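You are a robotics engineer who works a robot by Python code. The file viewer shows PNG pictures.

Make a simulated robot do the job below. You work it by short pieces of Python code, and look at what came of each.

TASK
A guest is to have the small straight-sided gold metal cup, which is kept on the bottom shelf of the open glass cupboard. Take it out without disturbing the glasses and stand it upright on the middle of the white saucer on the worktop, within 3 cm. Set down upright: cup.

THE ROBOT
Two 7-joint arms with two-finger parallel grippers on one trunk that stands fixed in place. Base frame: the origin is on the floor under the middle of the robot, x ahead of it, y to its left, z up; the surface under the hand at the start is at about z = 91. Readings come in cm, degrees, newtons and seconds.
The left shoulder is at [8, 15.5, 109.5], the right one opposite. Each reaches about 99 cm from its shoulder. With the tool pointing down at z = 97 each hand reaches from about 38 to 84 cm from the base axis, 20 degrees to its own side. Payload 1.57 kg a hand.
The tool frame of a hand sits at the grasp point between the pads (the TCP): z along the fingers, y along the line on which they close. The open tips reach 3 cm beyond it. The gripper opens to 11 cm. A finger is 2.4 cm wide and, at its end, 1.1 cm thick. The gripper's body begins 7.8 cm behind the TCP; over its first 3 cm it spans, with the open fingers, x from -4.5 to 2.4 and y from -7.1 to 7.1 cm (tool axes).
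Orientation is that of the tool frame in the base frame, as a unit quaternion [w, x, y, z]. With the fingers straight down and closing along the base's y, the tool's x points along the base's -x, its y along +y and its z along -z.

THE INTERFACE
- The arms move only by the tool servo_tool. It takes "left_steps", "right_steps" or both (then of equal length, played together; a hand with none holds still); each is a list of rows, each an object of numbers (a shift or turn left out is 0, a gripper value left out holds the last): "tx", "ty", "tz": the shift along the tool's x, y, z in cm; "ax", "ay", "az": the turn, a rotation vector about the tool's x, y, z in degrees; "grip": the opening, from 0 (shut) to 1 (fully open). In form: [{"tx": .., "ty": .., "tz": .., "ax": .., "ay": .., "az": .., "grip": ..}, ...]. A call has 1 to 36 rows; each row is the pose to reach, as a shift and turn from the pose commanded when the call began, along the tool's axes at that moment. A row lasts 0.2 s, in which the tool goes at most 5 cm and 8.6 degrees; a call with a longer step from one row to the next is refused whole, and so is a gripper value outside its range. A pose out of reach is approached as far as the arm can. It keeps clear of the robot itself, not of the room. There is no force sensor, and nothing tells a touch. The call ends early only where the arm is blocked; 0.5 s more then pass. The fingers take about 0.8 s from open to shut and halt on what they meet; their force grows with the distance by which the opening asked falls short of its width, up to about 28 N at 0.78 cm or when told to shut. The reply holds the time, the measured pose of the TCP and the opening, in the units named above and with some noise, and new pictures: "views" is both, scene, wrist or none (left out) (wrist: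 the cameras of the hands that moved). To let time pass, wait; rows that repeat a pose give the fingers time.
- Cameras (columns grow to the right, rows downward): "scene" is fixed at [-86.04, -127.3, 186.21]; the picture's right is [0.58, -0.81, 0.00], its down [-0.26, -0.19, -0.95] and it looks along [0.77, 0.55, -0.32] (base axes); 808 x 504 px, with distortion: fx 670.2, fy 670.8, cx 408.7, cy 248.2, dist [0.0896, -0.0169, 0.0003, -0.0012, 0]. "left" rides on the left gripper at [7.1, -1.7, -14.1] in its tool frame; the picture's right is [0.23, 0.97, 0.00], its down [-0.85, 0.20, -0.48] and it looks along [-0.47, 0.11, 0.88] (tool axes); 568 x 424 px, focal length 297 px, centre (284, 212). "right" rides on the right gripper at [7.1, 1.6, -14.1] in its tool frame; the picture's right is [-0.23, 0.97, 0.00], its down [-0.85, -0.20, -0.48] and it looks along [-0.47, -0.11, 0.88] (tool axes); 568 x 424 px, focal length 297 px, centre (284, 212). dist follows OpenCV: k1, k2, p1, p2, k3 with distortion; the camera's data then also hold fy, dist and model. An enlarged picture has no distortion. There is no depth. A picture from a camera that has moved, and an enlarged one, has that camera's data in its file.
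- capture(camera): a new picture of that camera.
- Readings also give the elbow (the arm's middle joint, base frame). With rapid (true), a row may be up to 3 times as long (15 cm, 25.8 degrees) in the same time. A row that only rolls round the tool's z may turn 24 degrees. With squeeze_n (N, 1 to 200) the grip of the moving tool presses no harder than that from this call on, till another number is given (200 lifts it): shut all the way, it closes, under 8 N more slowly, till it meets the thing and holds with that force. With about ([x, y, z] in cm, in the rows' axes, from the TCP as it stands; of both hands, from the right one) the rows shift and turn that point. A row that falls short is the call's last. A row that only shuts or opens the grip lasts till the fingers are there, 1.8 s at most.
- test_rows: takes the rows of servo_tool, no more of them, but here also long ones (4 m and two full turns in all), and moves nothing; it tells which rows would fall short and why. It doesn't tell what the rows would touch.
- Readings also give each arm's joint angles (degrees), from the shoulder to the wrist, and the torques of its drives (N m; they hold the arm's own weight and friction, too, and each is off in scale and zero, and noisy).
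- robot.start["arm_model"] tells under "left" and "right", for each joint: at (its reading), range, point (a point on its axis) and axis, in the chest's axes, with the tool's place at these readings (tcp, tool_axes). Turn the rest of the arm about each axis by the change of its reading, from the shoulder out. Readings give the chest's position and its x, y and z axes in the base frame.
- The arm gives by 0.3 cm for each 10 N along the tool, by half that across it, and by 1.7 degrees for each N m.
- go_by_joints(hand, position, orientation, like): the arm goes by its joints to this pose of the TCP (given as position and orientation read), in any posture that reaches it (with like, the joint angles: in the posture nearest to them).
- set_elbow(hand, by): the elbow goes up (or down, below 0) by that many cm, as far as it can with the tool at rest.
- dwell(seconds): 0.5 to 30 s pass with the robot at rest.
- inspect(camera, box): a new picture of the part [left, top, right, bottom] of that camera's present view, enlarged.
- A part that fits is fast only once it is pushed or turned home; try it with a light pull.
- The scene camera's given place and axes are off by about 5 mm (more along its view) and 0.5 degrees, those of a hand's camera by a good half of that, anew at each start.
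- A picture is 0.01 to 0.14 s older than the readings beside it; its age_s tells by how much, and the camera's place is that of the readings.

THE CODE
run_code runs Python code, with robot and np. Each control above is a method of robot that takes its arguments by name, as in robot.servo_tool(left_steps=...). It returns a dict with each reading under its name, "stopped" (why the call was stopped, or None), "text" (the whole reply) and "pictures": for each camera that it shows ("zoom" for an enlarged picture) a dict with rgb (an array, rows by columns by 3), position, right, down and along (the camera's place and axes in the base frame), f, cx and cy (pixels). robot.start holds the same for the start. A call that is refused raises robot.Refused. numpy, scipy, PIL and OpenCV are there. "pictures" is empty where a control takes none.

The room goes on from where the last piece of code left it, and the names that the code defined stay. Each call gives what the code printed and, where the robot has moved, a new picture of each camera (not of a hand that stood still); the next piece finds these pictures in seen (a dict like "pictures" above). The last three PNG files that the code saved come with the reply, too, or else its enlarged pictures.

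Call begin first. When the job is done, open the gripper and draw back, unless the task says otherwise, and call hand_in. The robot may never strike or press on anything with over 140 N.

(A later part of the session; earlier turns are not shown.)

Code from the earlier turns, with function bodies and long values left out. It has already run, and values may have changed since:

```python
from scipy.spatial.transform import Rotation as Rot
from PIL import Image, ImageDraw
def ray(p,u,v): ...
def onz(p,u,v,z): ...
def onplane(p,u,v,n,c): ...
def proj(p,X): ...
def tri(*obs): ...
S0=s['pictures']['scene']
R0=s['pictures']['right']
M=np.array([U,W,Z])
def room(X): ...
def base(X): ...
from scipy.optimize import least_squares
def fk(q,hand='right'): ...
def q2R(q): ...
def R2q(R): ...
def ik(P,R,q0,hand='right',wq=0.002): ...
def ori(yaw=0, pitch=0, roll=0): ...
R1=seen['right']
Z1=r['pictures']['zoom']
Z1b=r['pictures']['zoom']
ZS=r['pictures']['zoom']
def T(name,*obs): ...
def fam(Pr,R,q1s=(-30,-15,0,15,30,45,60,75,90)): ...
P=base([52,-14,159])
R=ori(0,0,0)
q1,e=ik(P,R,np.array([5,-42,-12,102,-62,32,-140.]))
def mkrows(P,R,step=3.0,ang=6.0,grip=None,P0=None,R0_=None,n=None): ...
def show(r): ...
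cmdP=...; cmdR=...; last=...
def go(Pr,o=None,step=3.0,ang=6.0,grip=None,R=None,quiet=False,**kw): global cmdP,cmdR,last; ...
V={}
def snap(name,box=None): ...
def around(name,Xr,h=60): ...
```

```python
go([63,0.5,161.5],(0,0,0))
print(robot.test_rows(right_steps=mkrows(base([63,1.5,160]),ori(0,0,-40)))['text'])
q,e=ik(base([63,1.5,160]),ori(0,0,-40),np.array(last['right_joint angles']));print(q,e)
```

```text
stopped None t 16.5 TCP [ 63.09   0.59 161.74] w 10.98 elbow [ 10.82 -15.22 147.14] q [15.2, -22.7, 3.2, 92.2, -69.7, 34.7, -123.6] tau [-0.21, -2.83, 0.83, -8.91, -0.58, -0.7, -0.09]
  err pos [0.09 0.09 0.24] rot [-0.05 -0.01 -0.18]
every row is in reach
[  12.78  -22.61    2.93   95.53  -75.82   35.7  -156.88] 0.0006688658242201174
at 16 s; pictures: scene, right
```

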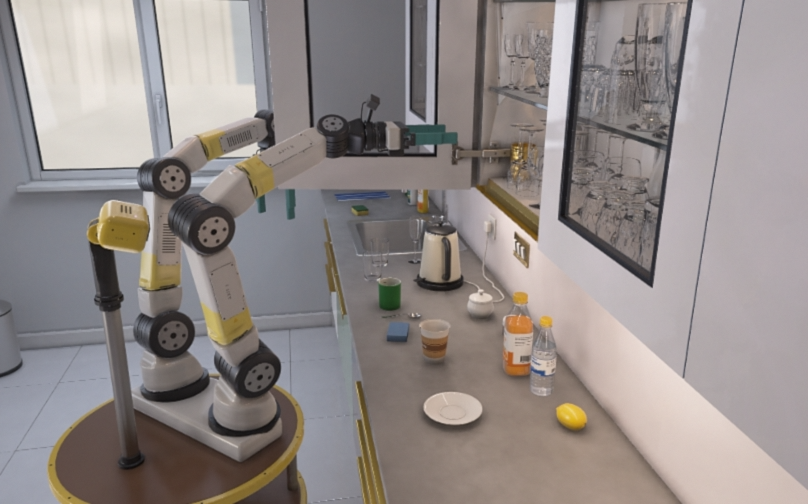

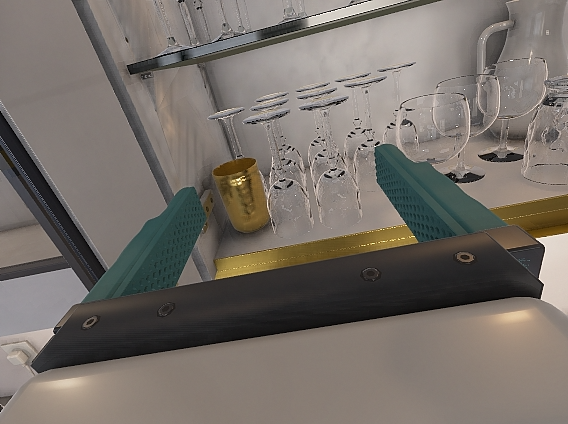

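```python
V['c0']=seen['right'];around('c',[82,5,156],70)
go([62,1.8,160],(0,0,-42))
snap('d0')
around('d',[82,6,156],70)
def big(p,name,k=2):
    h,w=p['rgb'].shape[:2]
    Image.fromarray(p['rgb']).resize((w*k,h*k),Image.LANCZOS).save(name+'.png')
big(V['c'],'c');big(V['d'],'d');print(room(V['d']['position']))
```

```text
stopped None t 18.5 TCP [ 61.88   1.85 160.  ] w 10.98 elbow [ 10.66 -16.33 146.75] q [11.9, -24.1, 3.6, 96.8, -76.5, 37.0, -158.4] tau [0.21, -1.7, 1.24, -9.02, -0.66, -0.67, -0.01]
  err pos [-0.12  0.05  0.  ] rot [-0.2   0.21 -0.25]
[ 47.95   5.4  166.34]
at 18 s; pictures: scene, right, c.png, d.png
```

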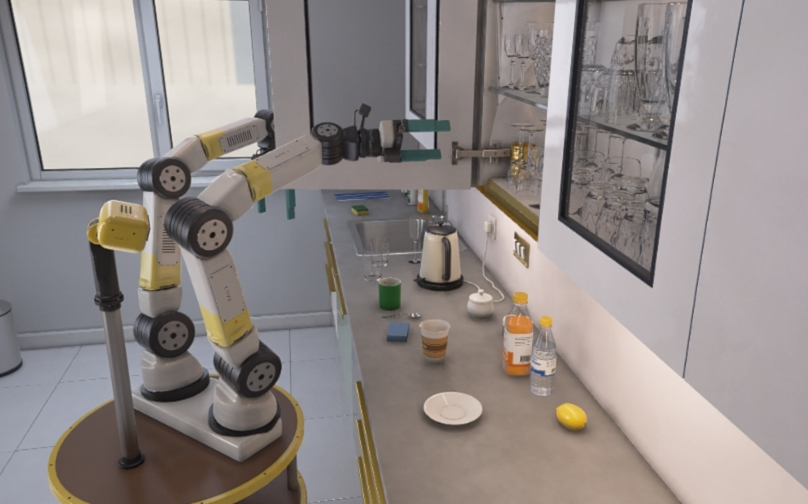

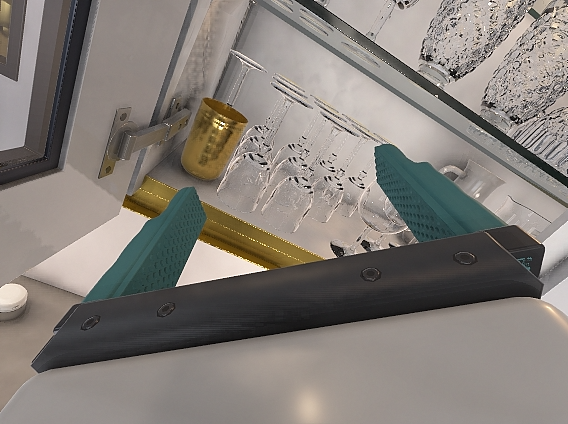

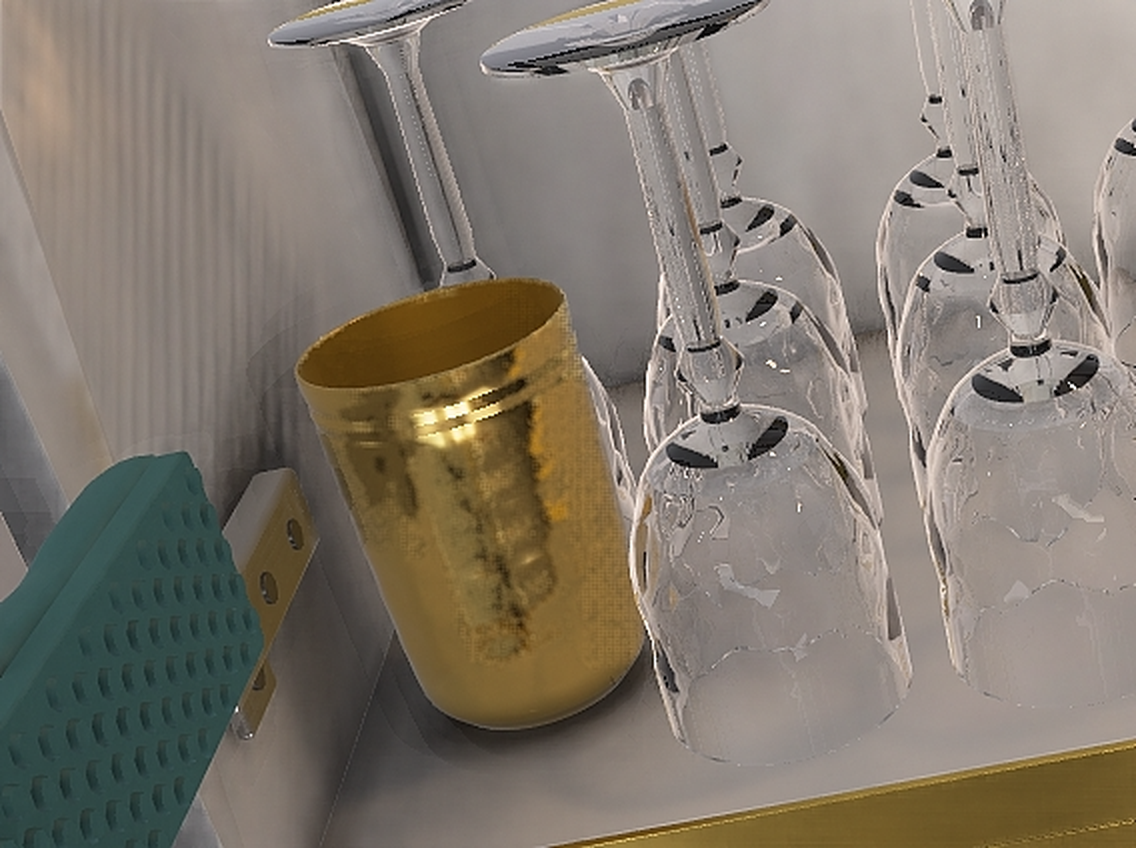

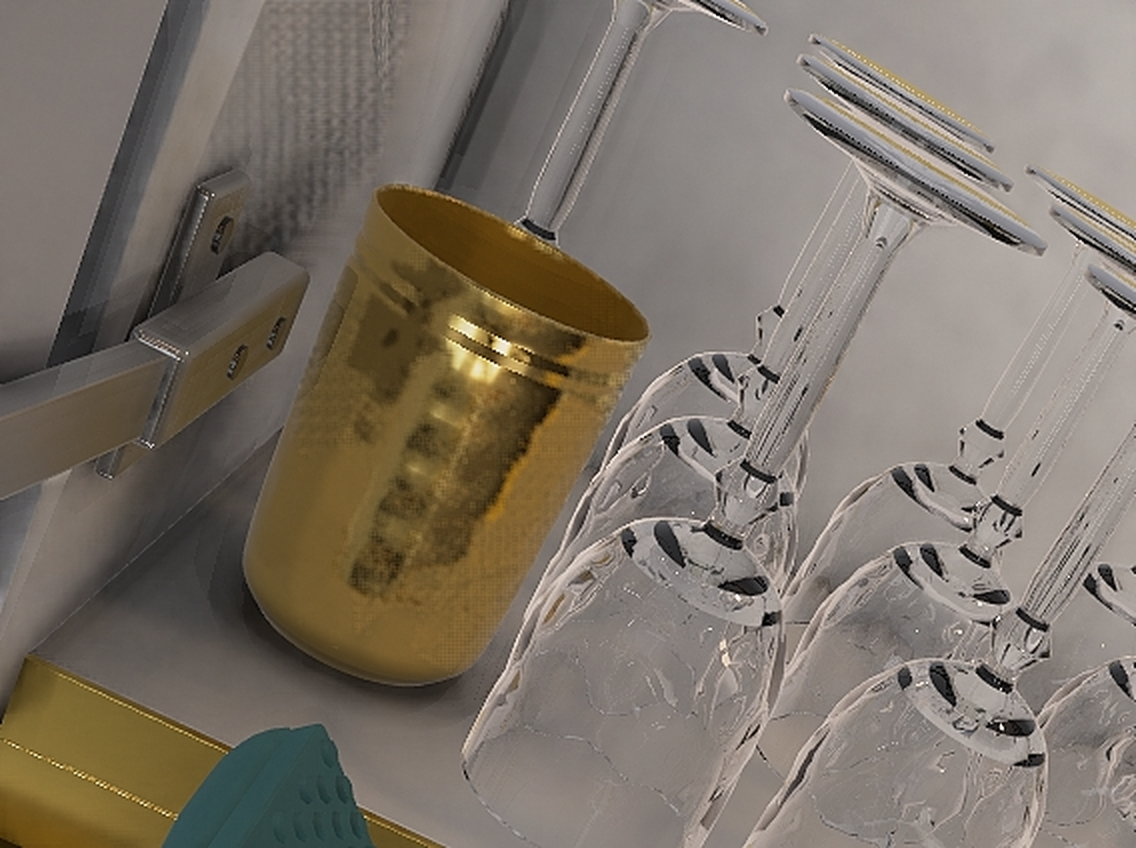

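```python
V['z1b']=Z1b;V['z1']=Z1;V['zs']=ZS;V['r1']=R1
def h(*a): return tuple((np.array(a)+.5)/2-.5)
pts={
'sfar':[('a',135,250),('c',*h(294,534)),('d',*h(277,333)),('z1b',139,246),('zs',289,186)],
'snear':[('a',112,272),('c',*h(268,588)),('d',*h(237,362)),('z1b',119,263),('zs',238,187)],
'stop':[('a',70,227),('d',*h(222,236)),('z1b',83,232),('zs',236,141)],
'sbot':[('a',107,321),('c',*h(259,680)),('z1b',118,302),('zs',232,225)],
'g1ring':[('a',362,193),('b',*h(716,409)),('c',*h(721,411)),('d',*h(724,535)),('zs',376,216)],
'g2ring':[('a',532,156),('b',*h(1034,347)),('c',*h(1030,348)),('d',*h(1002,678))],
'g1b_ring':[('b',*h(719,265)),('c',*h(724,287))],
'gback_ringtop':[('b',*h(463,245)),('c',*h(461,266)),('d',*h(538,231))],
'shelfcorner':[('d',*h(27,657)),('z1b',146,394),('zs',201,328)],
}
rim={'a':[(146,171),(290,131),(215,137),(222,161)],
'b':[h(289,366),h(557,285),h(490,265),h(400,287),h(350,389),h(470,361)],
'c':[h(297,370),h(567,298),h(510,279),h(400,303),h(350,391),h(480,363)],
'd':[h(375,193),h(649,335),h(450,198),h(590,270),h(480,287),h(580,334)],
'z1b':[(146,187),(258,154)],
'zs':[(326,142),(468,143),(397,129)]}
def corr(name,x):
    p=dict(V[name])
    B=np.array([p['right'],p['down'],p['along']]).T
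    if name.startswith('zs'): rv,t=x[6:9],x[9:12]
    else: rv,t=x[0:3],x[3:6]
    B2=B@Rot.from_rotvec(np.radians(rv)).as_matrix()
    p['right'],p['down'],p['along']=B2.T;p['position']=p['position']+B@t
    return p
def projN(p,X):
    X=X-p['position'];zz=X@p['along']
    return np.stack([p['cx']+p['f']*(X@p['right'])/zz,p['cy']+p.get('fy',p['f'])*(X@p['down'])/zz],-1)
th=np.linspace(0,2*np.pi,1441)
def circ(c,r): return (np.array(c)+r*np.stack([np.cos(th),np.sin(th),0*th],-1))@M
def cdist(uv,q):
    a=uv[:-1];b=uv[1:];d=b-a;t=np.clip(((q-a)*d).sum(1)/(d*d).sum(1),0,1);e=a+t[:,None]*d-q
    i=np.argmin((e*e).sum(1));return (d[i,0]*e[i,1]-d[i,1]*e[i,0])/np.linalg.norm(d[i])
names=list(pts)
def res(x):
    C={n:corr(n,x) for n in V}
    r=[x[0:3]/.3,x[3:6]/.25,x[6:9]/.5,x[9:12]/.6]
    for i,n in enumerate(names):
        X=base(x[16+3*i:19+3*i])
        for v,a,b in pts[n]: r.append((projN(C[v],X)-[a,b])/(C[v]['f']*0.0015 if v!='zs' else 3))
    for v,L in rim.items():
        uv=projN(C[v],circ(x[12:15],x[15]))
        r.append(np.array([cdist(uv,np.array(q)) for q in L])/(C[v]['f']*0.0015 if v!='zs' else 3))
    return np.concatenate(r)
x0=np.r_[np.zeros(12),83.8,7,157.3,3.0,np.concatenate([room(tri(*[(V[v],a,b) for v,a,b in pts[n]])[0]) for n in names])]
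sol=least_squares(res,x0);X=sol.x
print('cam',X[:12]);print('rim',X[12:16]);print('rms',np.sqrt(np.mean(sol.fun**2)))
cov=np.linalg.inv(sol.jac.T@sol.jac);print('sd',np.sqrt(np.diag(cov))[:19])
for i,n in enumerate(names): print(n,X[16+3*i:19+3*i], x0[16+3*i:19+3*i])
print(sol.fun)
```

```text
cam [-0.42 -0.07  0.06 -0.13  0.05 -0.34  0.1   0.47  0.14  0.29  0.02 -0.01]
rim [ 86.13   8.57 156.94   3.03]
rms 0.7349732601399507
sd [0.13 0.09 0.15 0.06 0.14 0.15 0.19 0.2  0.43 0.56 0.55 0.58 0.2  0.05 0.05 0.02 0.21 0.07 0.06]
sfar [ 82.31  11.72 154.55] [ 80.58  10.73 155.16]
snear [ 79.95  11.74 154.53] [ 78.26  10.73 155.16]
stop [ 79.98  12.71 156.43] [ 78.2   11.63 156.9 ]
sbot [ 79.86  12.63 152.66] [ 78.03  11.28 153.36]
g1ring [ 83.28   2.51 154.82] [ 81.74   2.19 155.44]
g2ring [ 82.69  -3.92 155.05] [ 83.12  -4.08 155.16]
g1b_ring [ 90.19   2.4  155.22] [ 89.31   2.07 155.8 ]
gback_ringtop [ 92.67   8.94 156.32] [ 93.59   8.87 156.37]
shelfcorner [ 78.93  13.15 147.82] [ 77.29  12.17 148.53]
[-1.4  -0.25  0.18 -0.52  0.21 -1.36  0.2   0.94  0.28  0.48  0.03 -0.02  0.18 -0.89 -0.62  0.76  0.22  0.09  0.32  0.63  0.2  -0.32 -0.04 -0.75
 -0.78  0.98  0.3   0.14  0.65 -0.05  0.29 -0.01 -0.41 -0.19 -0.3   0.06  1.05 -0.26 -0.37  0.06  0.67  0.21 -1.41  0.04  1.25 -0.52 -0.85 -0.2
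 -0.04 -1.58  1.58  0.18 -1.49  1.74 -0.13 -0.45  0.38  0.49  0.52 -0.8   1.22 -0.07 -1.5   1.01 -0.47 -0.31  1.25 -0.07 -1.43  0.08  0.36 -0.72
 -0.38  1.29  0.28 -0.36 -0.02  0.31 -0.32 -0.21  0.4  -0.16 -0.42 -0.64  0.03  0.25 -1.07  1.98  0.82  1.36 -0.05  0.08  0.77 -2.19 -0.78  0.09
  1.34  0.34  0.2   0.53 -0.18 -0.08  0.54 -0.05  0.19 -0.5  -0.66 -0.53 -0.33]
at 18 s; pictures: none, as the robot has not moved
```

```python
go([62,1,161],(0,0,0))
go([65,-13,162],(42,0,0))
robot.dwell(seconds=.5)
snap('e0');around('e',[84,8,156],55)
go([66,2,161],(0,0,0))
go([73.5,4,160],(0,0,0),step=2)
robot.dwell(seconds=.5)
snap('f0');around('f',[84,7.5,156],85)
big(V['e'],'e');big(V['f'],'f')
```

```text
stopped None t 20.5 TCP [ 62.01   0.96 160.99] w 10.98 elbow [  9.88 -15.32 147.27] q [15.5, -24.1, 4.6, 94.6, -71.1, 35.3, -121.1] tau [0.42, -3.01, 1.28, -8.47, -0.74, -0.83, -0.09]
  err pos [ 0.01 -0.04 -0.01] rot [ 0.1  -0.14  0.12]
stopped None t 23.4 TCP [ 64.71 -11.5  161.93] w 10.98 elbow [ 38.84 -32.36 128.17] q [-82.6, -58.3, -13.4, 75.4, -86.9, 75.7, -172.4] tau [0.21, 19.95, 2.88, -0.64, -0.23, -1.46, -0.09]
  err pos [-0.29  1.5  -0.07] rot [-4.37  0.   -0.08]
stopped None t 25.7 TCP [ 66.76   3.32 160.94] w 10.98 elbow [ 33.01 -22.25 141.22] q [-81.4, -31.5, -41.8, 88.2, -116.5, 81.2, -119.5] tau [-0.52, 10.55, 4.96, -5.25, -1.07, -0.83, -0.08]
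  err pos [ 0.76  1.32 -0.06] rot [-4.76  0.19  0.17]
stopped None t 26.8 TCP [ 74.6    4.81 160.06] w 10.98 elbow [ 35.66 -19.01 141.43] q [-91.6, -30.1, -58.3, 79.5, -117.7, 72.5, -119.4] tau [-0.69, 12.97, 5.78, -5.0, -1.22, -0.81, -0.04]
  err pos [1.1  0.81 0.06] rot [-4.69 -0.14  0.12]
at 27 s; pictures: scene, right, e.png, f.png
```

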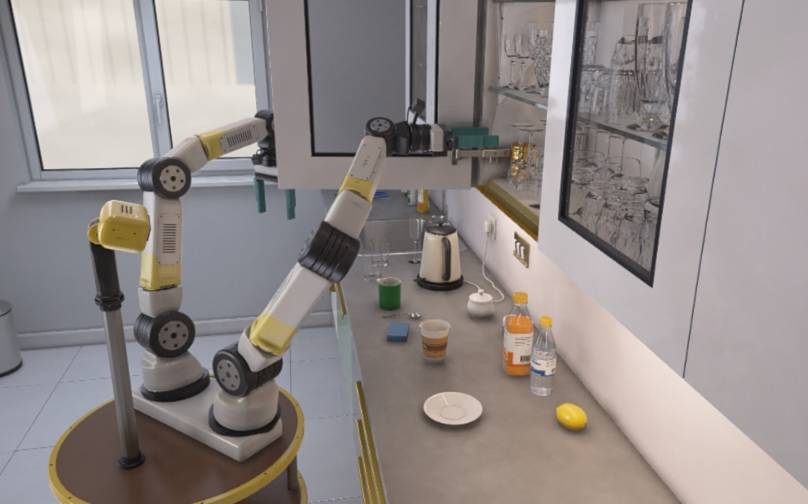

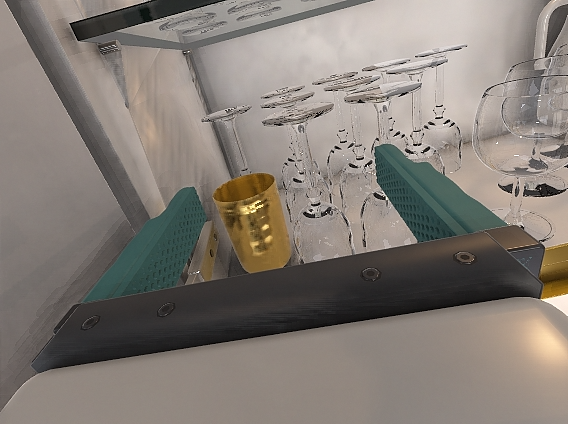

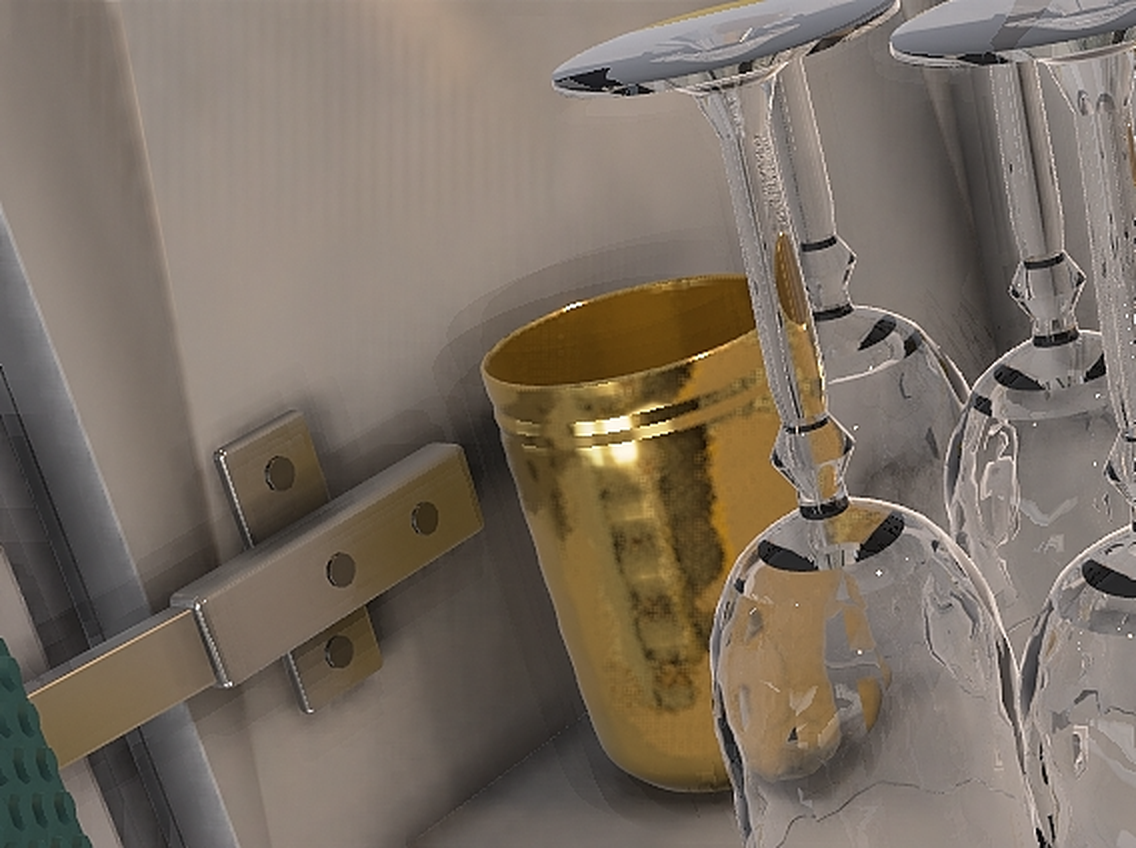

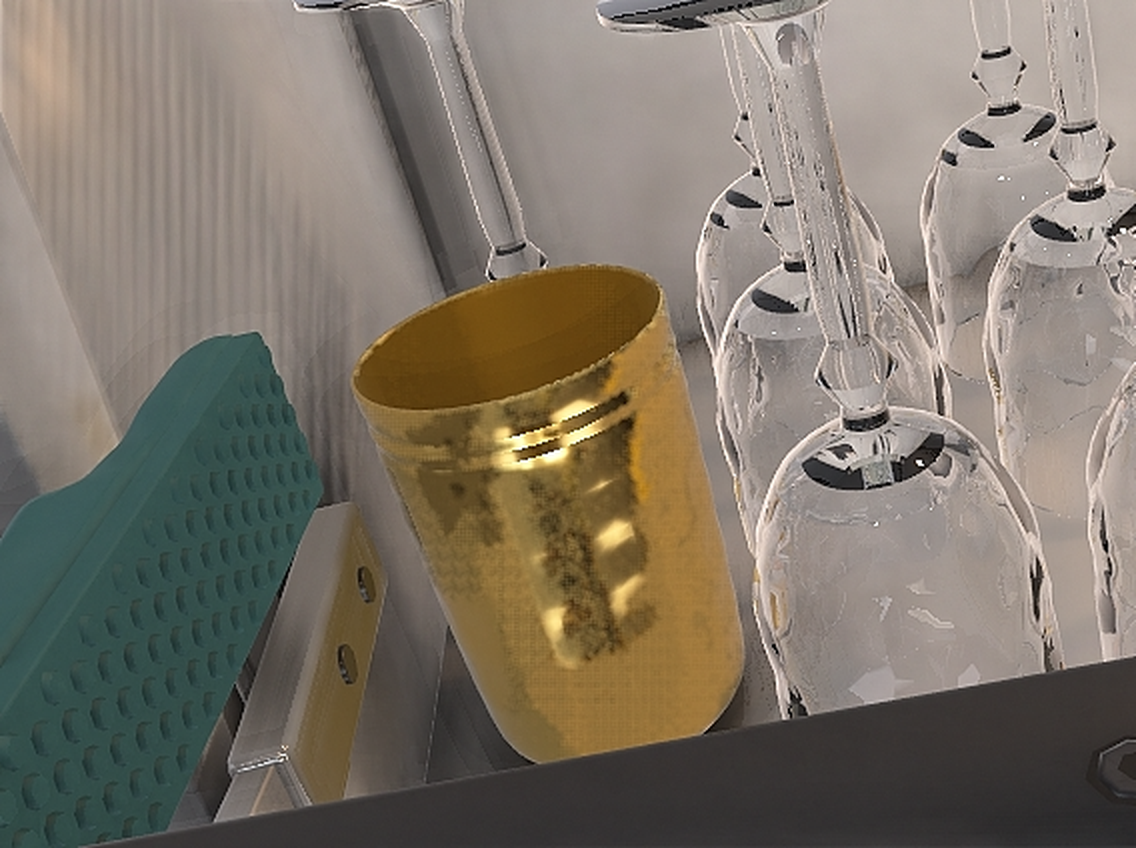

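```python
def meas(n=6):
    Ps=[];Qs=[]
    for i in range(n):
        r=robot.capture(camera='right')
        if 'right_position' not in r: r=robot.dwell(seconds=.5)
        Ps.append(r['right_position']);Qs.append(q2R(r['right_orientation']))
    return np.mean(Ps,0),Rot.from_matrix(np.array(Qs)).mean().as_matrix(),np.std(Ps,0)
cmdP,cmdR,sd=meas();print(room(cmdP),sd,M@cmdR)
def go(Pr,o=None,step=3.0,ang=6.0,grip=None,R=None,quiet=False,**kw):
    global cmdP,cmdR,last
    P=base(Pr)
    if R is None: R=cmdR if o is None else ori(*o)
    rows=mkrows(P,R,step,ang,grip)
    t=robot.test_rows(right_steps=rows)['text']
    if not t.startswith('every row is in reach'): raise RuntimeError(t)
    last=robot.servo_tool(right_steps=rows,**kw)
    cmdP,cmdR=P,R
    if not quiet or last['stopped']: show(last)
    e=np.linalg.norm(np.array(last['right_position'])-P);a=np.degrees(Rot.from_matrix(R.T@q2R(last['right_orientation'])).magnitude())
    if last['stopped'] or e>.6 or a>1.5 or 'short' in last['text']:
        print(last['text']);raise RuntimeError('off pose')
    return last
pts['sfar']+=[('e',*h(425,519)),('f',*h(366,584))]
pts['snear']+=[('e',*h(341,570)),('f',*h(347,664))]
pts['stop']+=[('e',*h(280,473))]
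pts['sbot']+=[('e',*h(339,650))]
pts['g1ring']+=[('e',*h(824,508)),('f',*h(866,419))]
pts['g1b_ring']+=[('e',*h(1054,338)),('f',*h(796,264))]
pts['gback_ringtop']+=[('e',*h(819,243)),('f',*h(510,246))]
rim['e']=[h(482,370),h(580,301),h(700,276),h(540,387),h(680,358)]
rim['f']=[h(352,380),h(665,300),h(590,264),h(460,294),h(415,410),h(560,378)]
sol=least_squares(res,X);X=sol.x
print('cam',X[:12]);print('rim',X[12:16]);print('rms',np.sqrt(np.mean(sol.fun**2)))
cov=np.linalg.inv(sol.jac.T@sol.jac);print('sd',np.sqrt(np.diag(cov))[:19])
for i,n in enumerate(names): print(n,X[16+3*i:19+3*i])
print(sol.fun)
```

```text
[ 74.39   4.8  160.03] [0. 0. 0.] [[ 0.   -0.08  1.  ]
 [-0.   -1.   -0.08]
 [ 1.   -0.   -0.  ]]
cam [ 0.01 -0.09 -0.33 -0.05  0.03  0.19  0.06  0.63  0.03  0.35 -0.01  0.02]
rim [ 86.58   8.56 156.95   3.03]
rms 1.011707885664588
sd [0.07 0.07 0.09 0.05 0.06 0.09 0.19 0.19 0.43 0.55 0.55 0.57 0.09 0.04 0.04 0.02 0.09 0.06 0.05]
sfar [ 82.8   11.69 154.5 ]
snear [ 80.42  11.7  154.48]
stop [ 80.51  12.72 156.35]
sbot [ 80.44  12.62 152.59]
g1ring [ 83.76   2.49 154.82]
g2ring [ 83.08  -3.91 155.15]
g1b_ring [ 92.08   2.59 154.74]
gback_ringtop [ 93.5    9.01 156.27]
shelfcorner [ 79.41  13.06 147.8 ]
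[ 0.02 -0.31 -1.09 -0.19  0.12  0.77  0.12  1.25  0.05  0.58 -0.02  0.04  1.41 -0.68 -1.4   1.54  0.1   0.45  0.68  1.39  0.09 -0.2  -1.13 -1.81
  0.11 -0.45  1.25 -0.76 -1.55  1.68  0.15  0.45  1.01  0.59  0.15  0.13 -1.07 -1.5   0.03 -0.33  0.89 -0.29 -0.86 -0.02  1.49  0.37 -0.18  0.28
 -1.49 -1.08  2.05 -0.11 -2.39  0.24  1.72 -0.06 -0.33 -0.01 -1.26 -0.33  1.49 -1.49  0.73  0.41 -1.86  2.59 -0.16  0.31  0.39  0.26 -0.41 -2.36
  0.1   0.28  1.55 -1.54  0.3  -0.04 -2.11  1.6  -0.22  0.29 -0.58  0.32 -2.7   2.09  0.79 -1.71  2.28 -0.53 -0.33 -1.16 -0.73  1.75  0.34 -0.09
  0.16 -0.98  0.72  0.58  0.1   0.12 -0.26  0.15  0.31 -0.21 -1.54  0.87 -0.58  0.16  0.34  1.21  0.65  1.65 -0.71 -0.72  1.41 -2.64 -1.64 -0.41
  1.43  0.47 -0.29  0.96 -0.35 -0.44  0.37  0.18 -0.16  0.17 -0.62 -0.77 -0.11  0.15  0.92  1.18 -1.17 -0.33 -0.45 -0.35 -0.17  0.54  0.44  1.53]
at 30 s; pictures: scene
```

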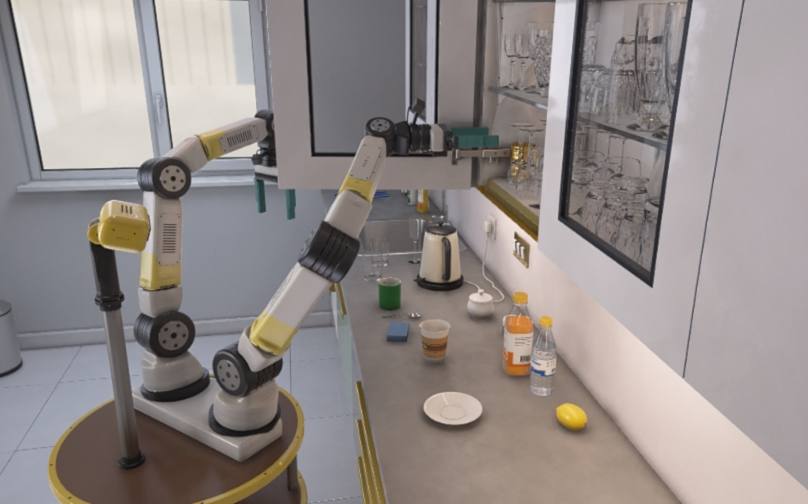

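```python
C=lambda n: corr(n,X)
def Tc(name,*obs):
    Y,e=tri(*[(C(v),a,b) for v,a,b in obs]);print(name,room(Y),e);return room(Y)
V['f0']=seen['right'] if 'right' in seen else V['f0']
Tc('glass shelf low corner',('b0',*h(184,155)),('f0',79,41),('c0',130,74),('z1',44,56))
Tc('glass shelf top corner',('b0',*h(173,133)),('f0',69,23),('c0',126,66),('z1',36,42))
Tc('pin',('b0',*h(229,158)),('f0',109,47),('c0',146,76))
Tc('hinge end top',('d',*h(307,273)),('e',*h(461,447)),('f',*h(355,503)))
Tc('hinge near top',('d',*h(184,356)),('e',*h(200,601)),('f',*h(285,752)))
Tc('hinge near bot',('d',*h(152,447)),('e',*h(229,685)))
Tc('plate top near',('d',*h(210,193)),('e',*h(220,453)))
Tc('door screw top',('d0',123,117),('z1',70,297),('a0',119,183))
# silhouette points against the vertical axis of glass 1
def axisdist(v,a,b,c):
    o,d=ray(C(v),a,b);o=room(o);d=room(d);t=(np.array(c)-o[:2])@d[:2]/(d[:2]@d[:2]);P=o+t*d
    return round(float(np.linalg.norm(P[:2]-c)),2),round(float(P[2]),2)
g1=np.array([83.76,2.49])
for v,L in {'d':[(785,94),(1047,249),(463,760),(527,620),(570,552),(717,478),(779,497),(790,370),(828,385)],'c':[(481,66),(768,2),(630,560),(690,750),(912,675),(880,520),(676,368),(742,355),(640,480)],'e':[(552,79),(900,6),(710,660),(772,455),(856,442)]}.items():
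    print(v,[axisdist(v,*h(*q),g1) for q in L])
cc=X[12:14]
for v,L in {'d':[(375,193),(330,300),(280,440),(245,560),(649,335),(590,470),(530,580),(490,650)],'c':[(297,370),(340,490),(390,620),(425,695),(567,298),(600,430),(622,520)],'f':[(352,380),(400,500),(450,630),(500,730),(665,300),(700,450),(745,660)]}.items():
    print('cup',v,[axisdist(v,*h(*q),cc) for q in L])
```

```text
glass shelf low corner [ 78.64  13.06 169.92] [0.06, 0.07, 0.09, 0.03]
glass shelf top corner [ 78.49  13.02 170.67] [0.06, 0.04, 0.03, 0.1]
pin [ 80.42  12.47 169.52] [0.04, 0.03, 0.06]
hinge end top [ 84.46  11.89 155.25] [0.07, 0.07, 0.01]
hinge near top [ 77.33  11.88 155.24] [0.05, 0.05, 0.01]
hinge near bot [ 77.28  11.83 153.58] [0.07, 0.07]
plate top near [ 79.53  12.86 157.15] [0.06, 0.06]
door screw top [ 70.08  13.48 156.85] [0.05, 0.03, 0.07]
d [(2.81, 162.77), (2.75, 162.86), (2.65, 147.55), (2.76, 151.19), (2.59, 152.97), (0.66, 155.82), (0.61, 156.11), (0.39, 158.43), (0.39, 158.56)]
c [(2.7, 162.85), (2.79, 162.72), (2.52, 152.22), (2.37, 147.21), (2.91, 147.8), (2.9, 151.75), (0.55, 156.11), (0.82, 156.04), (1.86, 153.93)]
e [(2.8, 162.75), (2.78, 162.58), (2.56, 152.4), (0.69, 155.83), (0.76, 155.72)]
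cup d [(3.05, 156.95), (3.07, 154.57), (2.95, 151.33), (2.69, 148.41), (2.96, 157.01), (3.1, 153.82), (2.99, 150.9), (2.88, 148.92)]
cup c [(2.89, 157.12), (2.89, 154.2), (2.82, 150.76), (2.64, 148.59), (3.19, 156.96), (3.11, 153.77), (3.04, 151.45)]
cup f [(3.03, 157.09), (3.0, 154.44), (2.99, 151.3), (2.77, 148.53), (3.01, 156.77), (2.92, 153.47), (2.7, 148.21)]
at 30 s; pictures: none, as the robot has not moved
```

```python
snap('fl',[30,170,250,335]);snap('fr',[350,130,568,295])
big(V['fl'],'fl');big(V['fr'],'fr')
r=robot.inspect(camera='scene',box=[400,95,540,195]);V['zs2']=r['pictures']['zoom'];big(V['zs2'],'zs2',1)
```

```text
at 30 s; pictures: fl.png, fr.png, zs2.png
```

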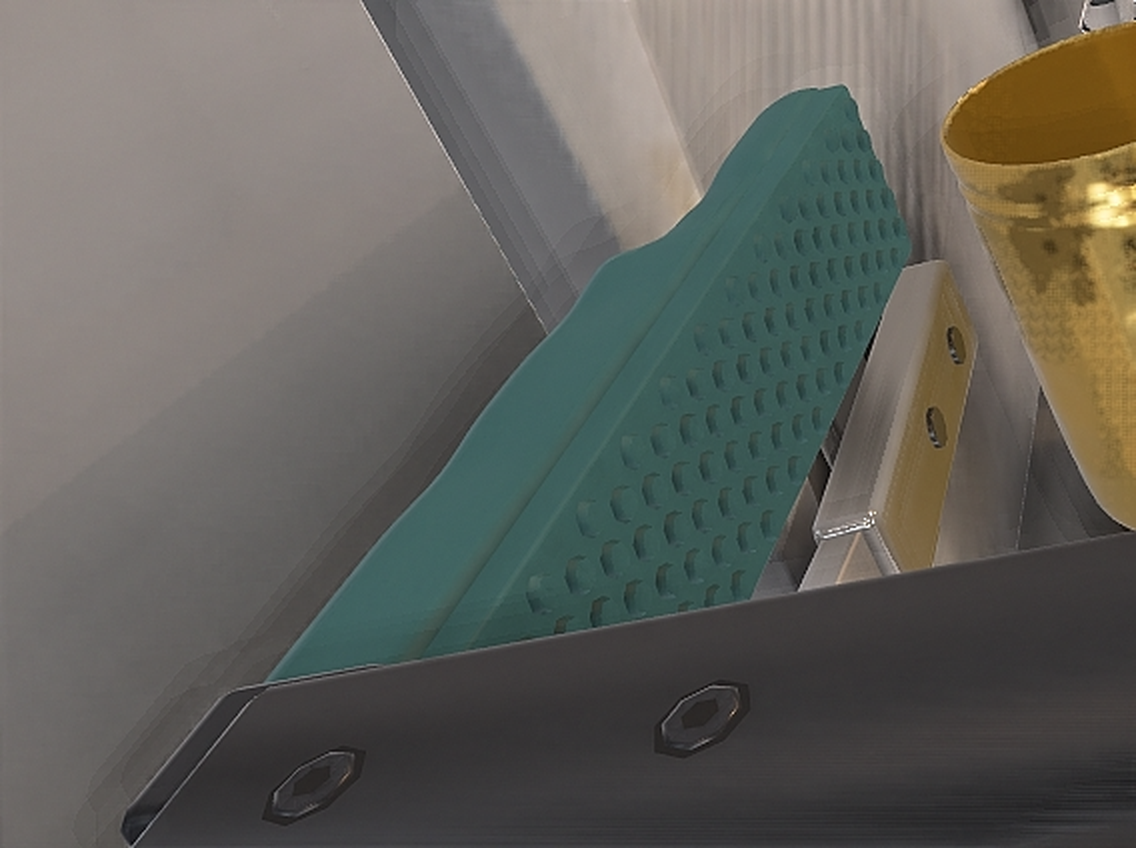

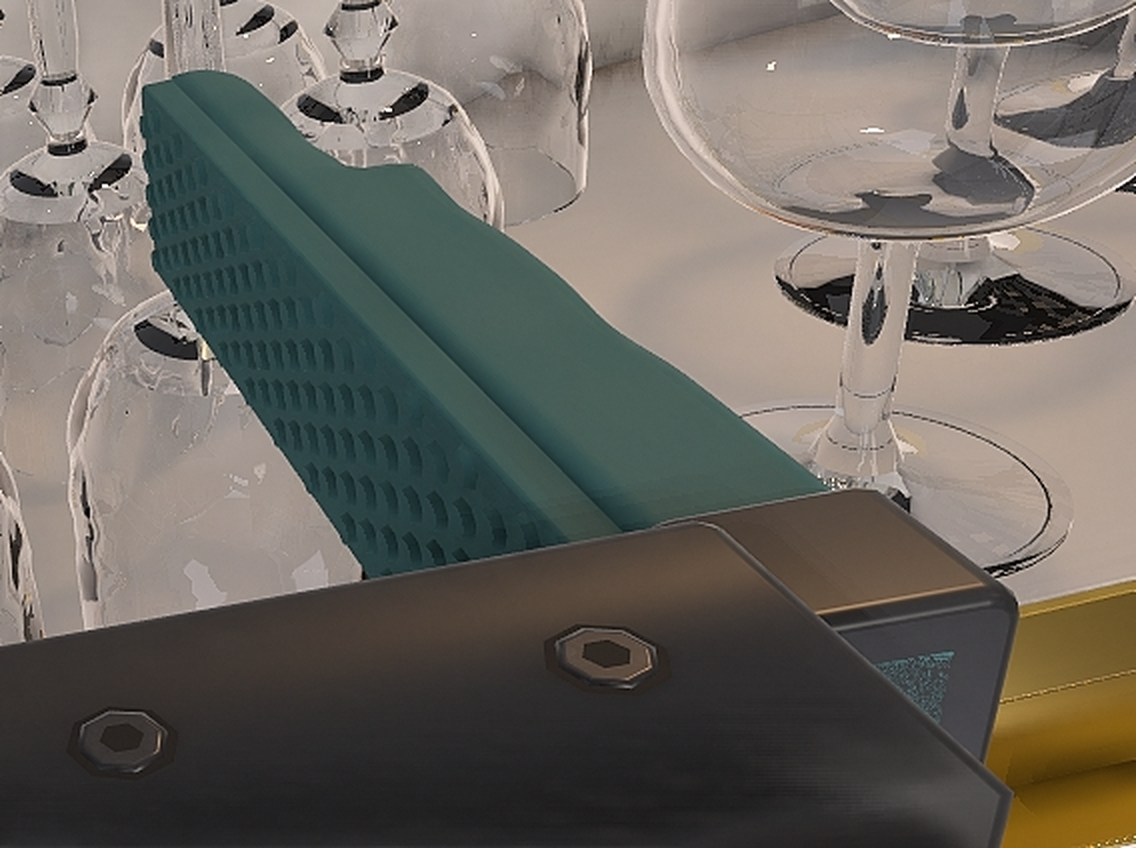

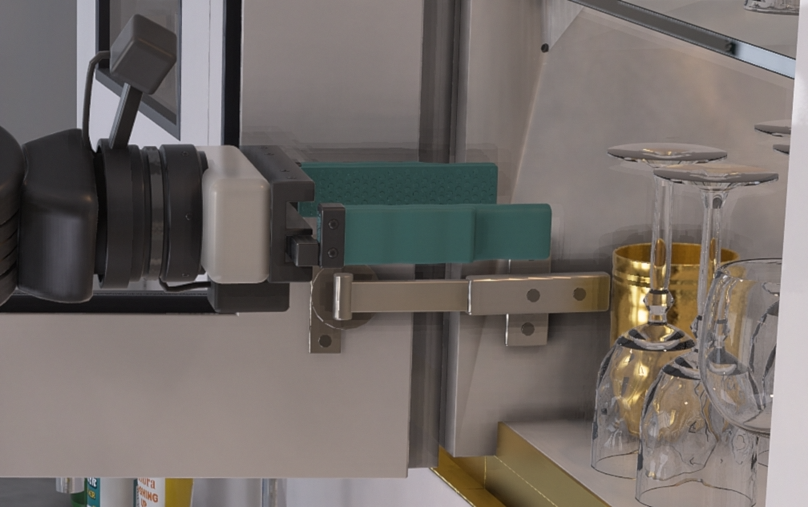

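```python
def toolpt(v,a,b,xp):
    o,d=ray(C(v),a,b);o=cmdR.T@(o-cmdP);d=cmdR.T@d;return o+d*(xp-o[0])/d[0]
for v,L in {'fl':[(846,86),(790,92),(745,135),(700,205),(660,240),(606,262),(555,335),(430,487),(270,678),(470,648)],'fr':[(143,86),(205,71),(260,88),(305,143),(360,168),(418,166),(520,245),(620,335),(825,487),(875,491),(1015,603)]}.items():
    print(v,np.array([toolpt(v,*h(*q),1.2) for q in L]))
print('lower tip corners',toolpt('fl',*h(912,245),-1.2),toolpt('fr',*h(153,267),-1.2))
print('body',[toolpt('fl',*h(*q),2.4) for q in [(262,688),(130,846)]],[toolpt('fr',*h(*q),2.4) for q in [(712,522),(1010,795)]])
print('body white',[toolpt('f0',*q,2.4) for q in [(30,380),(0,415),(540,298),(567,315)]])
# side view in the scene camera
p=C('zs2')
def sidept(a,b,yp):
    o,d=ray(p,a,b);o=cmdR.T@(o-cmdP);d=cmdR.T@d;return o+d*(yp-o[1])/d[1]
for n,a,b,yp in [('tip top',551,205,6.6),('tip bot',551,260,6.6),('step',474,230,7.1),('body front top',313,181,6),('body front bot',313,281,6),('box bot front',289,311,2),('box bot rear',215,311,2),('cam top',135,15,3),('cam front',177,40,3),('cam front low',155,95,3),('cam rear',110,70,3),('wristdrum top',10,127,3),('wristdrum bot',10,300,3)]:
    print(n,sidept(a,b,yp))
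```

```text
fl [[ 1.2  -5.44  2.71]
 [ 1.2  -6.21  2.92]
 [ 1.2  -6.41  1.82]
 [ 1.2  -6.3   0.09]
 [ 1.2  -6.48 -0.58]
 [ 1.2  -6.95 -0.84]
 [ 1.2  -6.86 -2.19]
 [ 1.2  -6.9  -4.36]
 [ 1.2  -6.96 -6.36]
 [ 1.2  -5.46 -6.42]]
fr [[ 1.2   5.5   2.86]
 [ 1.2   6.19  2.91]
 [ 1.2   6.5   2.02]
 [ 1.2   6.36  0.29]
 [ 1.2   6.56 -0.55]
 [ 1.2   6.98 -0.76]
 [ 1.2   6.99 -2.64]
 [ 1.2   6.92 -4.25]
 [ 1.2   6.98 -6.31]
 [ 1.2   7.18 -6.43]
 [ 1.2   7.15 -7.5 ]]
lower tip corners [-1.2  -5.58  3.07] [-1.2   5.52  3.24]
body [array([ 2.4 , -5.22, -7.96]), array([ 2.4 , -5.25, -8.95])] [array([ 2.4 ,  5.33, -7.95]), array([ 2.4 ,  5.32, -9.74])]
body white [array([  2.4 ,  -4.92, -10.13]), array([  2.4,  -5. , -10.8]), array([  2.4 ,   5.07, -10.02]), array([  2.4 ,   5.2 , -10.42])]
tip top [1.25 6.6  2.9 ]
tip bot [-1.25  6.6   3.02]
step [ 0.24  7.1  -0.69]
body front top [ 2.35  6.   -7.92]
body front bot [-2.18  6.   -7.8 ]
box bot front [-4.33  2.   -8.25]
box bot rear [ -4.28   2.   -11.74]
cam top [  9.42   3.   -15.72]
cam front [  8.3   3.  -13.8]
cam front low [  5.85   3.   -14.77]
cam rear [  6.98   3.   -16.83]
wristdrum top [  4.47   3.   -21.37]
wristdrum bot [ -3.44   3.   -21.4 ]
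at 30 s; pictures: none, as the robot has not moved
```

```python
def path_rows(way,P0=None,R0_=None):
    rows=[]
    for Pr,o in way:
        rows+=mkrows(base(Pr),ori(*o),n=1,P0=P0,R0_=R0_)
    return rows
print('saucer',room(onz(R0,287.5,218.5,92.3)),room(onz(S0,452.5,408,92.3)))
for n,uv in dict(papercup=(434,358),juice=(517,370),water=(541,391),lemon=(571,426),sugar=(480,314)).items(): print(n,room(onz(S0,*uv,91)))
for yw in (45,60,75,90):
    way=[([66,2,158],(8,8,0)),([62,-5,150],(8,8,0)),([62,-8,135],(yw*.45,8,0)),([64,-7,118],(yw*.85,8,0)),([65,-7,108],(yw,8,0)),([65,-7,100.5],(yw,8,0))]
    print(yw,robot.test_rows(right_steps=path_rows(way))['text'])
    for a in (-30,0,30,60):
        q,e=ik(base([65,-7,100.5]),ori(yw,8,0),np.array([a,20,0,110,-70,-80,-130.]),wq=np.array([.02,.001,.004,.001,.001,.001,.001]))
        if e<.2: print('  ',q,'elbow',room(fk(q)[2][3]),'wrist',room(fk(q)[2][5]))
```

```text
saucer [66.3  -6.12 92.3 ] [64.54 -4.79 92.3 ]
papercup [65.65 24.51 91.  ]
juice [87.76 13.71 91.  ]
water [90.55  1.71 91.  ]
lemon [ 92.11 -15.07  91.  ]
sugar [87.44 52.93 91.  ]
45 every row is in reach
   [  28.79   46.65  -57.58  132.79  -64.88 -112.   -160.48] elbow [ 48.95  -2.82 131.85] wrist [ 47.99 -23.95 103.97]
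   [  28.98   46.62  -57.4   132.76  -64.96 -112.   -160.59] elbow [ 48.96  -2.91 131.85] wrist [ 47.99 -23.98 103.92]
   [  32.93   42.84  -51.89  132.73  -67.34 -107.36 -162.86] elbow [ 47.9   -5.26 133.43] wrist [ 47.98 -24.01 103.89]
   [  55.23   32.07  -24.06  132.68  -74.29  -89.43 -169.  ] elbow [ 43.09 -14.47 137.21] wrist [ 48.01 -24.03 103.91]
60 right hand would fall short: row 4, 5, 6 (row 4: joint 2, 7 at its end (1 is at the shoulder); short by 5.4 cm and 8.0 degrees; another posture of the arm reaches the last pose)
   [  36.39   45.91  -51.74  121.44  -80.23 -112.   -161.64] elbow [ 49.23  -6.57 131.55] wrist [ 52.96 -27.77 103.96]
   [  36.52   45.9   -51.61  121.4   -80.29 -112.   -161.69] elbow [ 49.24  -6.63 131.54] wrist [ 52.96 -27.8  103.93]
   [  36.66   45.89  -51.47  121.35  -80.34 -112.   -161.73] elbow [ 49.24  -6.7  131.53] wrist [ 52.96 -27.83 103.89]
   [  60.97   34.55  -19.37  121.35  -90.37  -90.81 -163.48] elbow [ 43.7  -16.72 135.74] wrist [ 52.96 -27.84 103.89]
75 right hand would fall short: row 4, 5, 6 (row 4: joint 2, 7 at its end (1 is at the shoulder); short by 10.8 cm and 19.0 degrees; another posture of the arm reaches the last pose)
   [  43.42   45.95  -43.63  109.28  -93.78 -112.   -160.63] elbow [ 49.42  -9.81 130.84] wrist [ 58.75 -30.17 103.95]
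   [  43.54   45.95  -43.5   109.23  -93.83 -112.   -160.64] elbow [ 49.42  -9.87 130.83] wrist [ 58.76 -30.2  103.92]
   [  43.66   45.95  -43.38  109.18  -93.88 -112.   -160.64] elbow [ 49.42  -9.92 130.82] wrist [ 58.76 -30.23 103.9 ]
   [  61.03   38.81  -19.1   109.16 -102.58  -97.   -158.41] elbow [ 45.56 -17.09 133.5 ] wrist [ 58.77 -30.24 103.89]
90 right hand would fall short: row 4, 5, 6 (row 4: joint 2, 7 at its end (1 is at the shoulder); short by 14.5 cm and 31.0 degrees; another posture of the arm reaches the last pose)
   [  50.85   46.67  -32.24   96.71 -107.12 -112.   -157.76] elbow [ 49.52 -13.06 129.73] wrist [ 64.96 -30.99 103.95]
   [  50.97   46.67  -32.1    96.65 -107.18 -112.   -157.73] elbow [ 49.51 -13.12 129.71] wrist [ 64.97 -31.02 103.92]
   [  51.09   46.68  -31.96   96.59 -107.23 -112.   -157.71] elbow [ 49.51 -13.17 129.7 ] wrist [ 64.99 -31.05 103.9 ]
   [  61.01   43.5   -17.19   96.55 -113.06 -103.99 -154.6 ] elbow [ 47.47 -17.3  130.86] wrist [ 65.   -31.06 103.89]
at 30 s; pictures: scene
```

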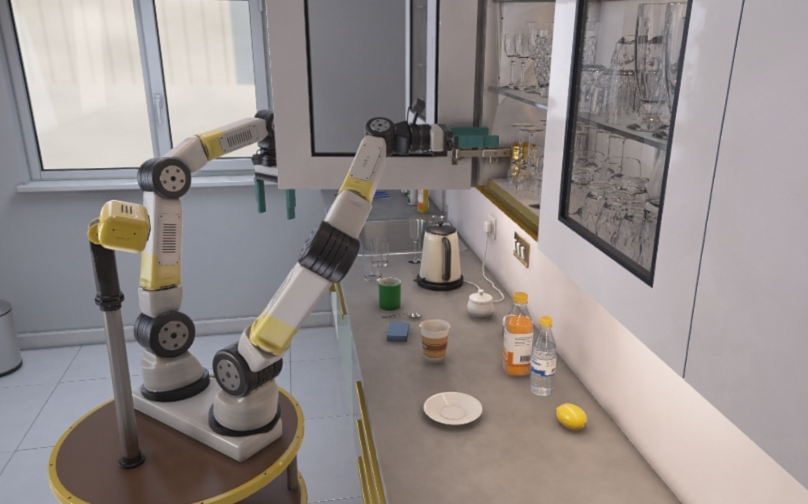

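```python
def boxpts(lo,hi,d=.15):
    ax=[np.linspace(a,b,max(2,int((b-a)/d)+1)) for a,b in zip(lo,hi)]
    G=np.stack(np.meshgrid(*ax,indexing='ij'),-1).reshape(-1,3)
    m=(np.isclose(G,lo)|np.isclose(G,hi)).any(1);return G[m]
def handpts(wd):
    a=wd/2;o={}
    for n,sg in (('Lf',-1),('Rf',1)):
        o[n]=np.vstack([boxpts((-1.2,a,-.6),(1.2,a+1.1,3)),boxpts((-1.2,a,-6.4),(1.2,a+1.5,-.6)),boxpts((-1.4,a,-7.8),(1.4,a+1.7,-6.4))])*[1,sg,1]
    o['body']=np.vstack([boxpts((-2.4,-5.4,-9.8),(2.4,5.4,-7.8),.5),boxpts((-2.4,-5.6,-12.6),(2.4,5.6,-9.8),.5),boxpts((-4.5,-2.5,-12),(-2.4,2.5,-8),.5),boxpts((-4,-4,-20),(4,4,-12.6),1),boxpts((5.5,-.5,-17),(9.5,3.7,-13.5),.5)])
    return o
def sdbox(P,lo,hi):
    q=np.maximum(np.array(lo)-P,P-np.array(hi));return np.linalg.norm(np.maximum(q,0),axis=1)+np.minimum(q.max(1),0)
gz=np.array([147.7,151.7,152.7,153.9,154.6,154.9,155.3,155.9,156.5,161.3,162.2,162.4,163.0]);gr=np.array([2.68,2.78,2.55,1.9,1.0,.45,.5,.72,.42,.42,1.0,2.8,2.8])
gzz=np.arange(147.7,163.01,.05);grr=np.interp(gzz,gz,gr)
def sdglass(P,c):
    r=np.linalg.norm(P[:,:2]-c,axis=1)
    m=r<6
    if not m.any(): return np.array([r.min()-2.8])
    r=r[m];z=P[m,2]
    dr=r[:,None]-grr;dz=np.abs(z[:,None]-gzz)
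    return np.where((dr<0)&(dz<.03),dr,np.hypot(np.maximum(dr,0),dz)).min(1)
obst={'wall':lambda P:sdbox(P,(75.3,13.05,140),(110,15,200)),'door':lambda P:sdbox(P,(23,13.5,145),(75.3,15,200)),
'hinge':lambda P:np.minimum(sdbox(P,(77.3,11.8,153.55),(84.5,14,155.3)),sdbox(P,(69.5,11.7,153.6),(77.3,14,155.3))),
'plate':lambda P:sdbox(P,(79.5,12.72,151.8),(81.4,14,157.2)),'gshelf':lambda P:sdbox(P,(78.4,-40,169.8),(110,14,170.8)),
'g1':lambda P:sdglass(P,g1),'g2':lambda P:sdglass(P,np.array([83.1,-3.9])),'g1b':lambda P:sdglass(P,np.array([90.3,2.5]))}
def clear(Pr,o,wd,cup=True):
    R=M@ori(*o);out={}
    for n,Pt in handpts(wd).items():
        Q=np.array(Pr)+Pt@R.T
        for k,f in obst.items():
            d=f(Q).min()
            if d<1: out[n+'-'+k]=round(float(d),2)
        if cup:
            d=np.maximum(np.linalg.norm(Q[:,:2]-cc,axis=1)-3.05,Q[:,2]-156.95).min()
            if d<1: out[n+'-cup']=round(float(d),2)
    return out
def gpose(psi,pit,beyond=.9,lat=0,zlow=155.2):
    hd=np.array([np.cos(np.radians(psi)),np.sin(np.radians(psi))]);lf=np.array([-hd[1],hd[0]]);p=np.radians(pit)
    xy=cc+hd*(beyond-3*np.cos(p))+lf*lat
    return np.r_[xy,zlow+1.2*np.cos(p)+3*np.sin(p)]
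for psi in (7,8.5,10,12):
    for pit,zl in ((8,155.2),(14,154.95),(14,155.3)):
        Pr=gpose(psi,pit,zlow=zl);print(psi,pit,Pr,clear(Pr,(psi,pit,0),6.4))
```

```text
7 8 [ 84.52   8.3  156.81] {'Lf-wall': 0.1, 'Lf-hinge': 0.22, 'Lf-plate': 0.06, 'Lf-cup': 0.15, 'Rf-g1': 0.26, 'Rf-cup': 0.15, 'body-wall': 0.29, 'body-door': 0.78, 'body-hinge': 0.21}
7 14 [ 84.58   8.31 156.84] {'Lf-wall': 0.08, 'Lf-hinge': 0.19, 'Lf-plate': 0.06, 'Lf-cup': 0.15, 'Rf-g1': 0.27, 'Rf-cup': 0.15, 'body-wall': 0.23, 'body-door': 0.72}
7 14 [ 84.58   8.31 157.19] {'Lf-wall': 0.08, 'Lf-hinge': 0.53, 'Lf-plate': 0.06, 'Lf-cup': 0.15, 'Rf-g1': 0.42, 'Rf-cup': 0.15, 'body-wall': 0.23, 'body-door': 0.72}
8.5 8 [ 84.53   8.25 156.81] {'Lf-wall': 0.08, 'Lf-hinge': 0.21, 'Lf-plate': 0.18, 'Lf-cup': 0.15, 'Rf-g1': 0.18, 'Rf-cup': 0.15, 'body-wall': 0.55, 'body-hinge': 0.21}
8.5 14 [ 84.59   8.26 156.84] {'Lf-wall': 0.07, 'Lf-hinge': 0.16, 'Lf-plate': 0.18, 'Lf-cup': 0.15, 'Rf-g1': 0.2, 'Rf-cup': 0.15, 'body-wall': 0.48}
8.5 14 [ 84.59   8.26 157.19] {'Lf-wall': 0.07, 'Lf-hinge': 0.5, 'Lf-plate': 0.18, 'Lf-cup': 0.15, 'Rf-g1': 0.35, 'Rf-cup': 0.15, 'body-wall': 0.48}
10 8 [ 84.54   8.2  156.81] {'Lf-wall': 0.07, 'Lf-hinge': 0.19, 'Lf-plate': 0.3, 'Lf-cup': 0.15, 'Rf-g1': 0.08, 'Rf-cup': 0.15, 'body-wall': 0.82, 'body-hinge': 0.21}
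10 14 [ 84.6    8.21 156.84] {'Lf-wall': 0.05, 'Lf-hinge': 0.14, 'Lf-plate': 0.3, 'Lf-cup': 0.15, 'Rf-g1': 0.12, 'Rf-cup': 0.15, 'body-wall': 0.74}
10 14 [ 84.6    8.21 157.19] {'Lf-wall': 0.05, 'Lf-hinge': 0.48, 'Lf-plate': 0.3, 'Lf-cup': 0.15, 'Rf-g1': 0.28, 'Rf-cup': 0.15, 'body-wall': 0.74}
12 8 [ 84.55   8.13 156.81] {'Lf-wall': 0.07, 'Lf-hinge': 0.17, 'Lf-plate': 0.45, 'Lf-cup': 0.15, 'Rf-g1': -0.07, 'Rf-cup': 0.15, 'body-hinge': 0.21}
12 14 [ 84.61   8.14 156.84] {'Lf-wall': 0.04, 'Lf-hinge': 0.11, 'Lf-plate': 0.45, 'Lf-cup': 0.15, 'Rf-g1': 0.03, 'Rf-cup': 0.15}
12 14 [ 84.61   8.14 157.19] {'Lf-wall': 0.04, 'Lf-hinge': 0.44, 'Lf-plate': 0.45, 'Lf-cup': 0.15, 'Rf-g1': 0.18, 'Rf-cup': 0.15}
at 30 s; pictures: none, as the robot has not moved
```

```python
O=(8.5,14,0);GP=gpose(8.5,14,zlow=155.22);AX=M@ori(*O)[:,2];print(GP,AX)
for b in (12,10,8,6,5,4,3,2,1,0): print(b,clear(GP-b*AX,O,6.4))
go(room(cmdP)+[-2,-.5,0],grip=6.42/11,step=.5)
go(GP-10*AX,O,step=1,ang=2.5)
last=robot.dwell(seconds=1);show(last)
```

```text
[ 84.59   8.26 157.11] [ 0.96  0.14 -0.24]
12 {}
10 {}
8 {}
6 {'Lf-wall': 0.93, 'Lf-plate': 0.66}
5 {'Lf-wall': 0.78, 'Lf-plate': 0.58, 'Rf-g1': 0.84}
4 {'Lf-wall': 0.64, 'Lf-hinge': 0.89, 'Lf-plate': 0.58, 'Rf-g1': 0.67}
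3 {'Lf-wall': 0.5, 'Lf-hinge': 0.65, 'Lf-plate': 0.36, 'Lf-cup': 0.67, 'Rf-g1': 0.67, 'Rf-cup': 0.67}
2 {'Lf-wall': 0.35, 'Lf-hinge': 0.42, 'Lf-plate': 0.21, 'Lf-cup': 0.29, 'Rf-g1': 0.62, 'Rf-cup': 0.29, 'body-wall': 0.84}
1 {'Lf-wall': 0.21, 'Lf-hinge': 0.42, 'Lf-plate': 0.18, 'Lf-cup': 0.15, 'Rf-g1': 0.35, 'Rf-cup': 0.15, 'body-wall': 0.63}
0 {'Lf-wall': 0.07, 'Lf-hinge': 0.43, 'Lf-plate': 0.18, 'Lf-cup': 0.15, 'Rf-g1': 0.32, 'Rf-cup': 0.15, 'body-wall': 0.48}
stopped None t 31.8 TCP [ 72.44   4.38 159.88] w 6.41 elbow [ 34.9  -20.17 140.84] q [-87.2, -30.5, -53.1, 83.1, -117.2, 74.4, -118.9] tau [-1.31, 12.22, 5.32, -5.79, -1.12, -0.76, -0.08]
  err pos [ 0.05  0.09 -0.15] rot [ 0.23 -0.16 -0.03]
stopped None t 34.2 TCP [ 75.09   6.81 159.36] w 6.41 elbow [ 37.65 -17.34 140.93] q [-99.6, -31.7, -57.4, 65.7, -99.6, 74.0, -140.5] tau [-1.31, 14.24, 5.17, -4.36, -0.79, -1.17, -0.04]
  err pos [ 0.09 -0.02 -0.17] rot [-0.15 -0.16 -0.12]
stopped None t 35.2 TCP [ 75.08   6.8  159.35] w 6.41 elbow [ 37.54 -17.56 140.62] q [-99.6, -31.7, -57.4, 65.8, -99.6, 74.0, -140.5] tau [-1.2, 14.78, 5.14, -3.94, -0.79, -1.09, -0.07]
  err pos [ 0.09 -0.02 -0.18] rot [-0.15 -0.16 -0.12]
at 35 s; pictures: scene, right
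```

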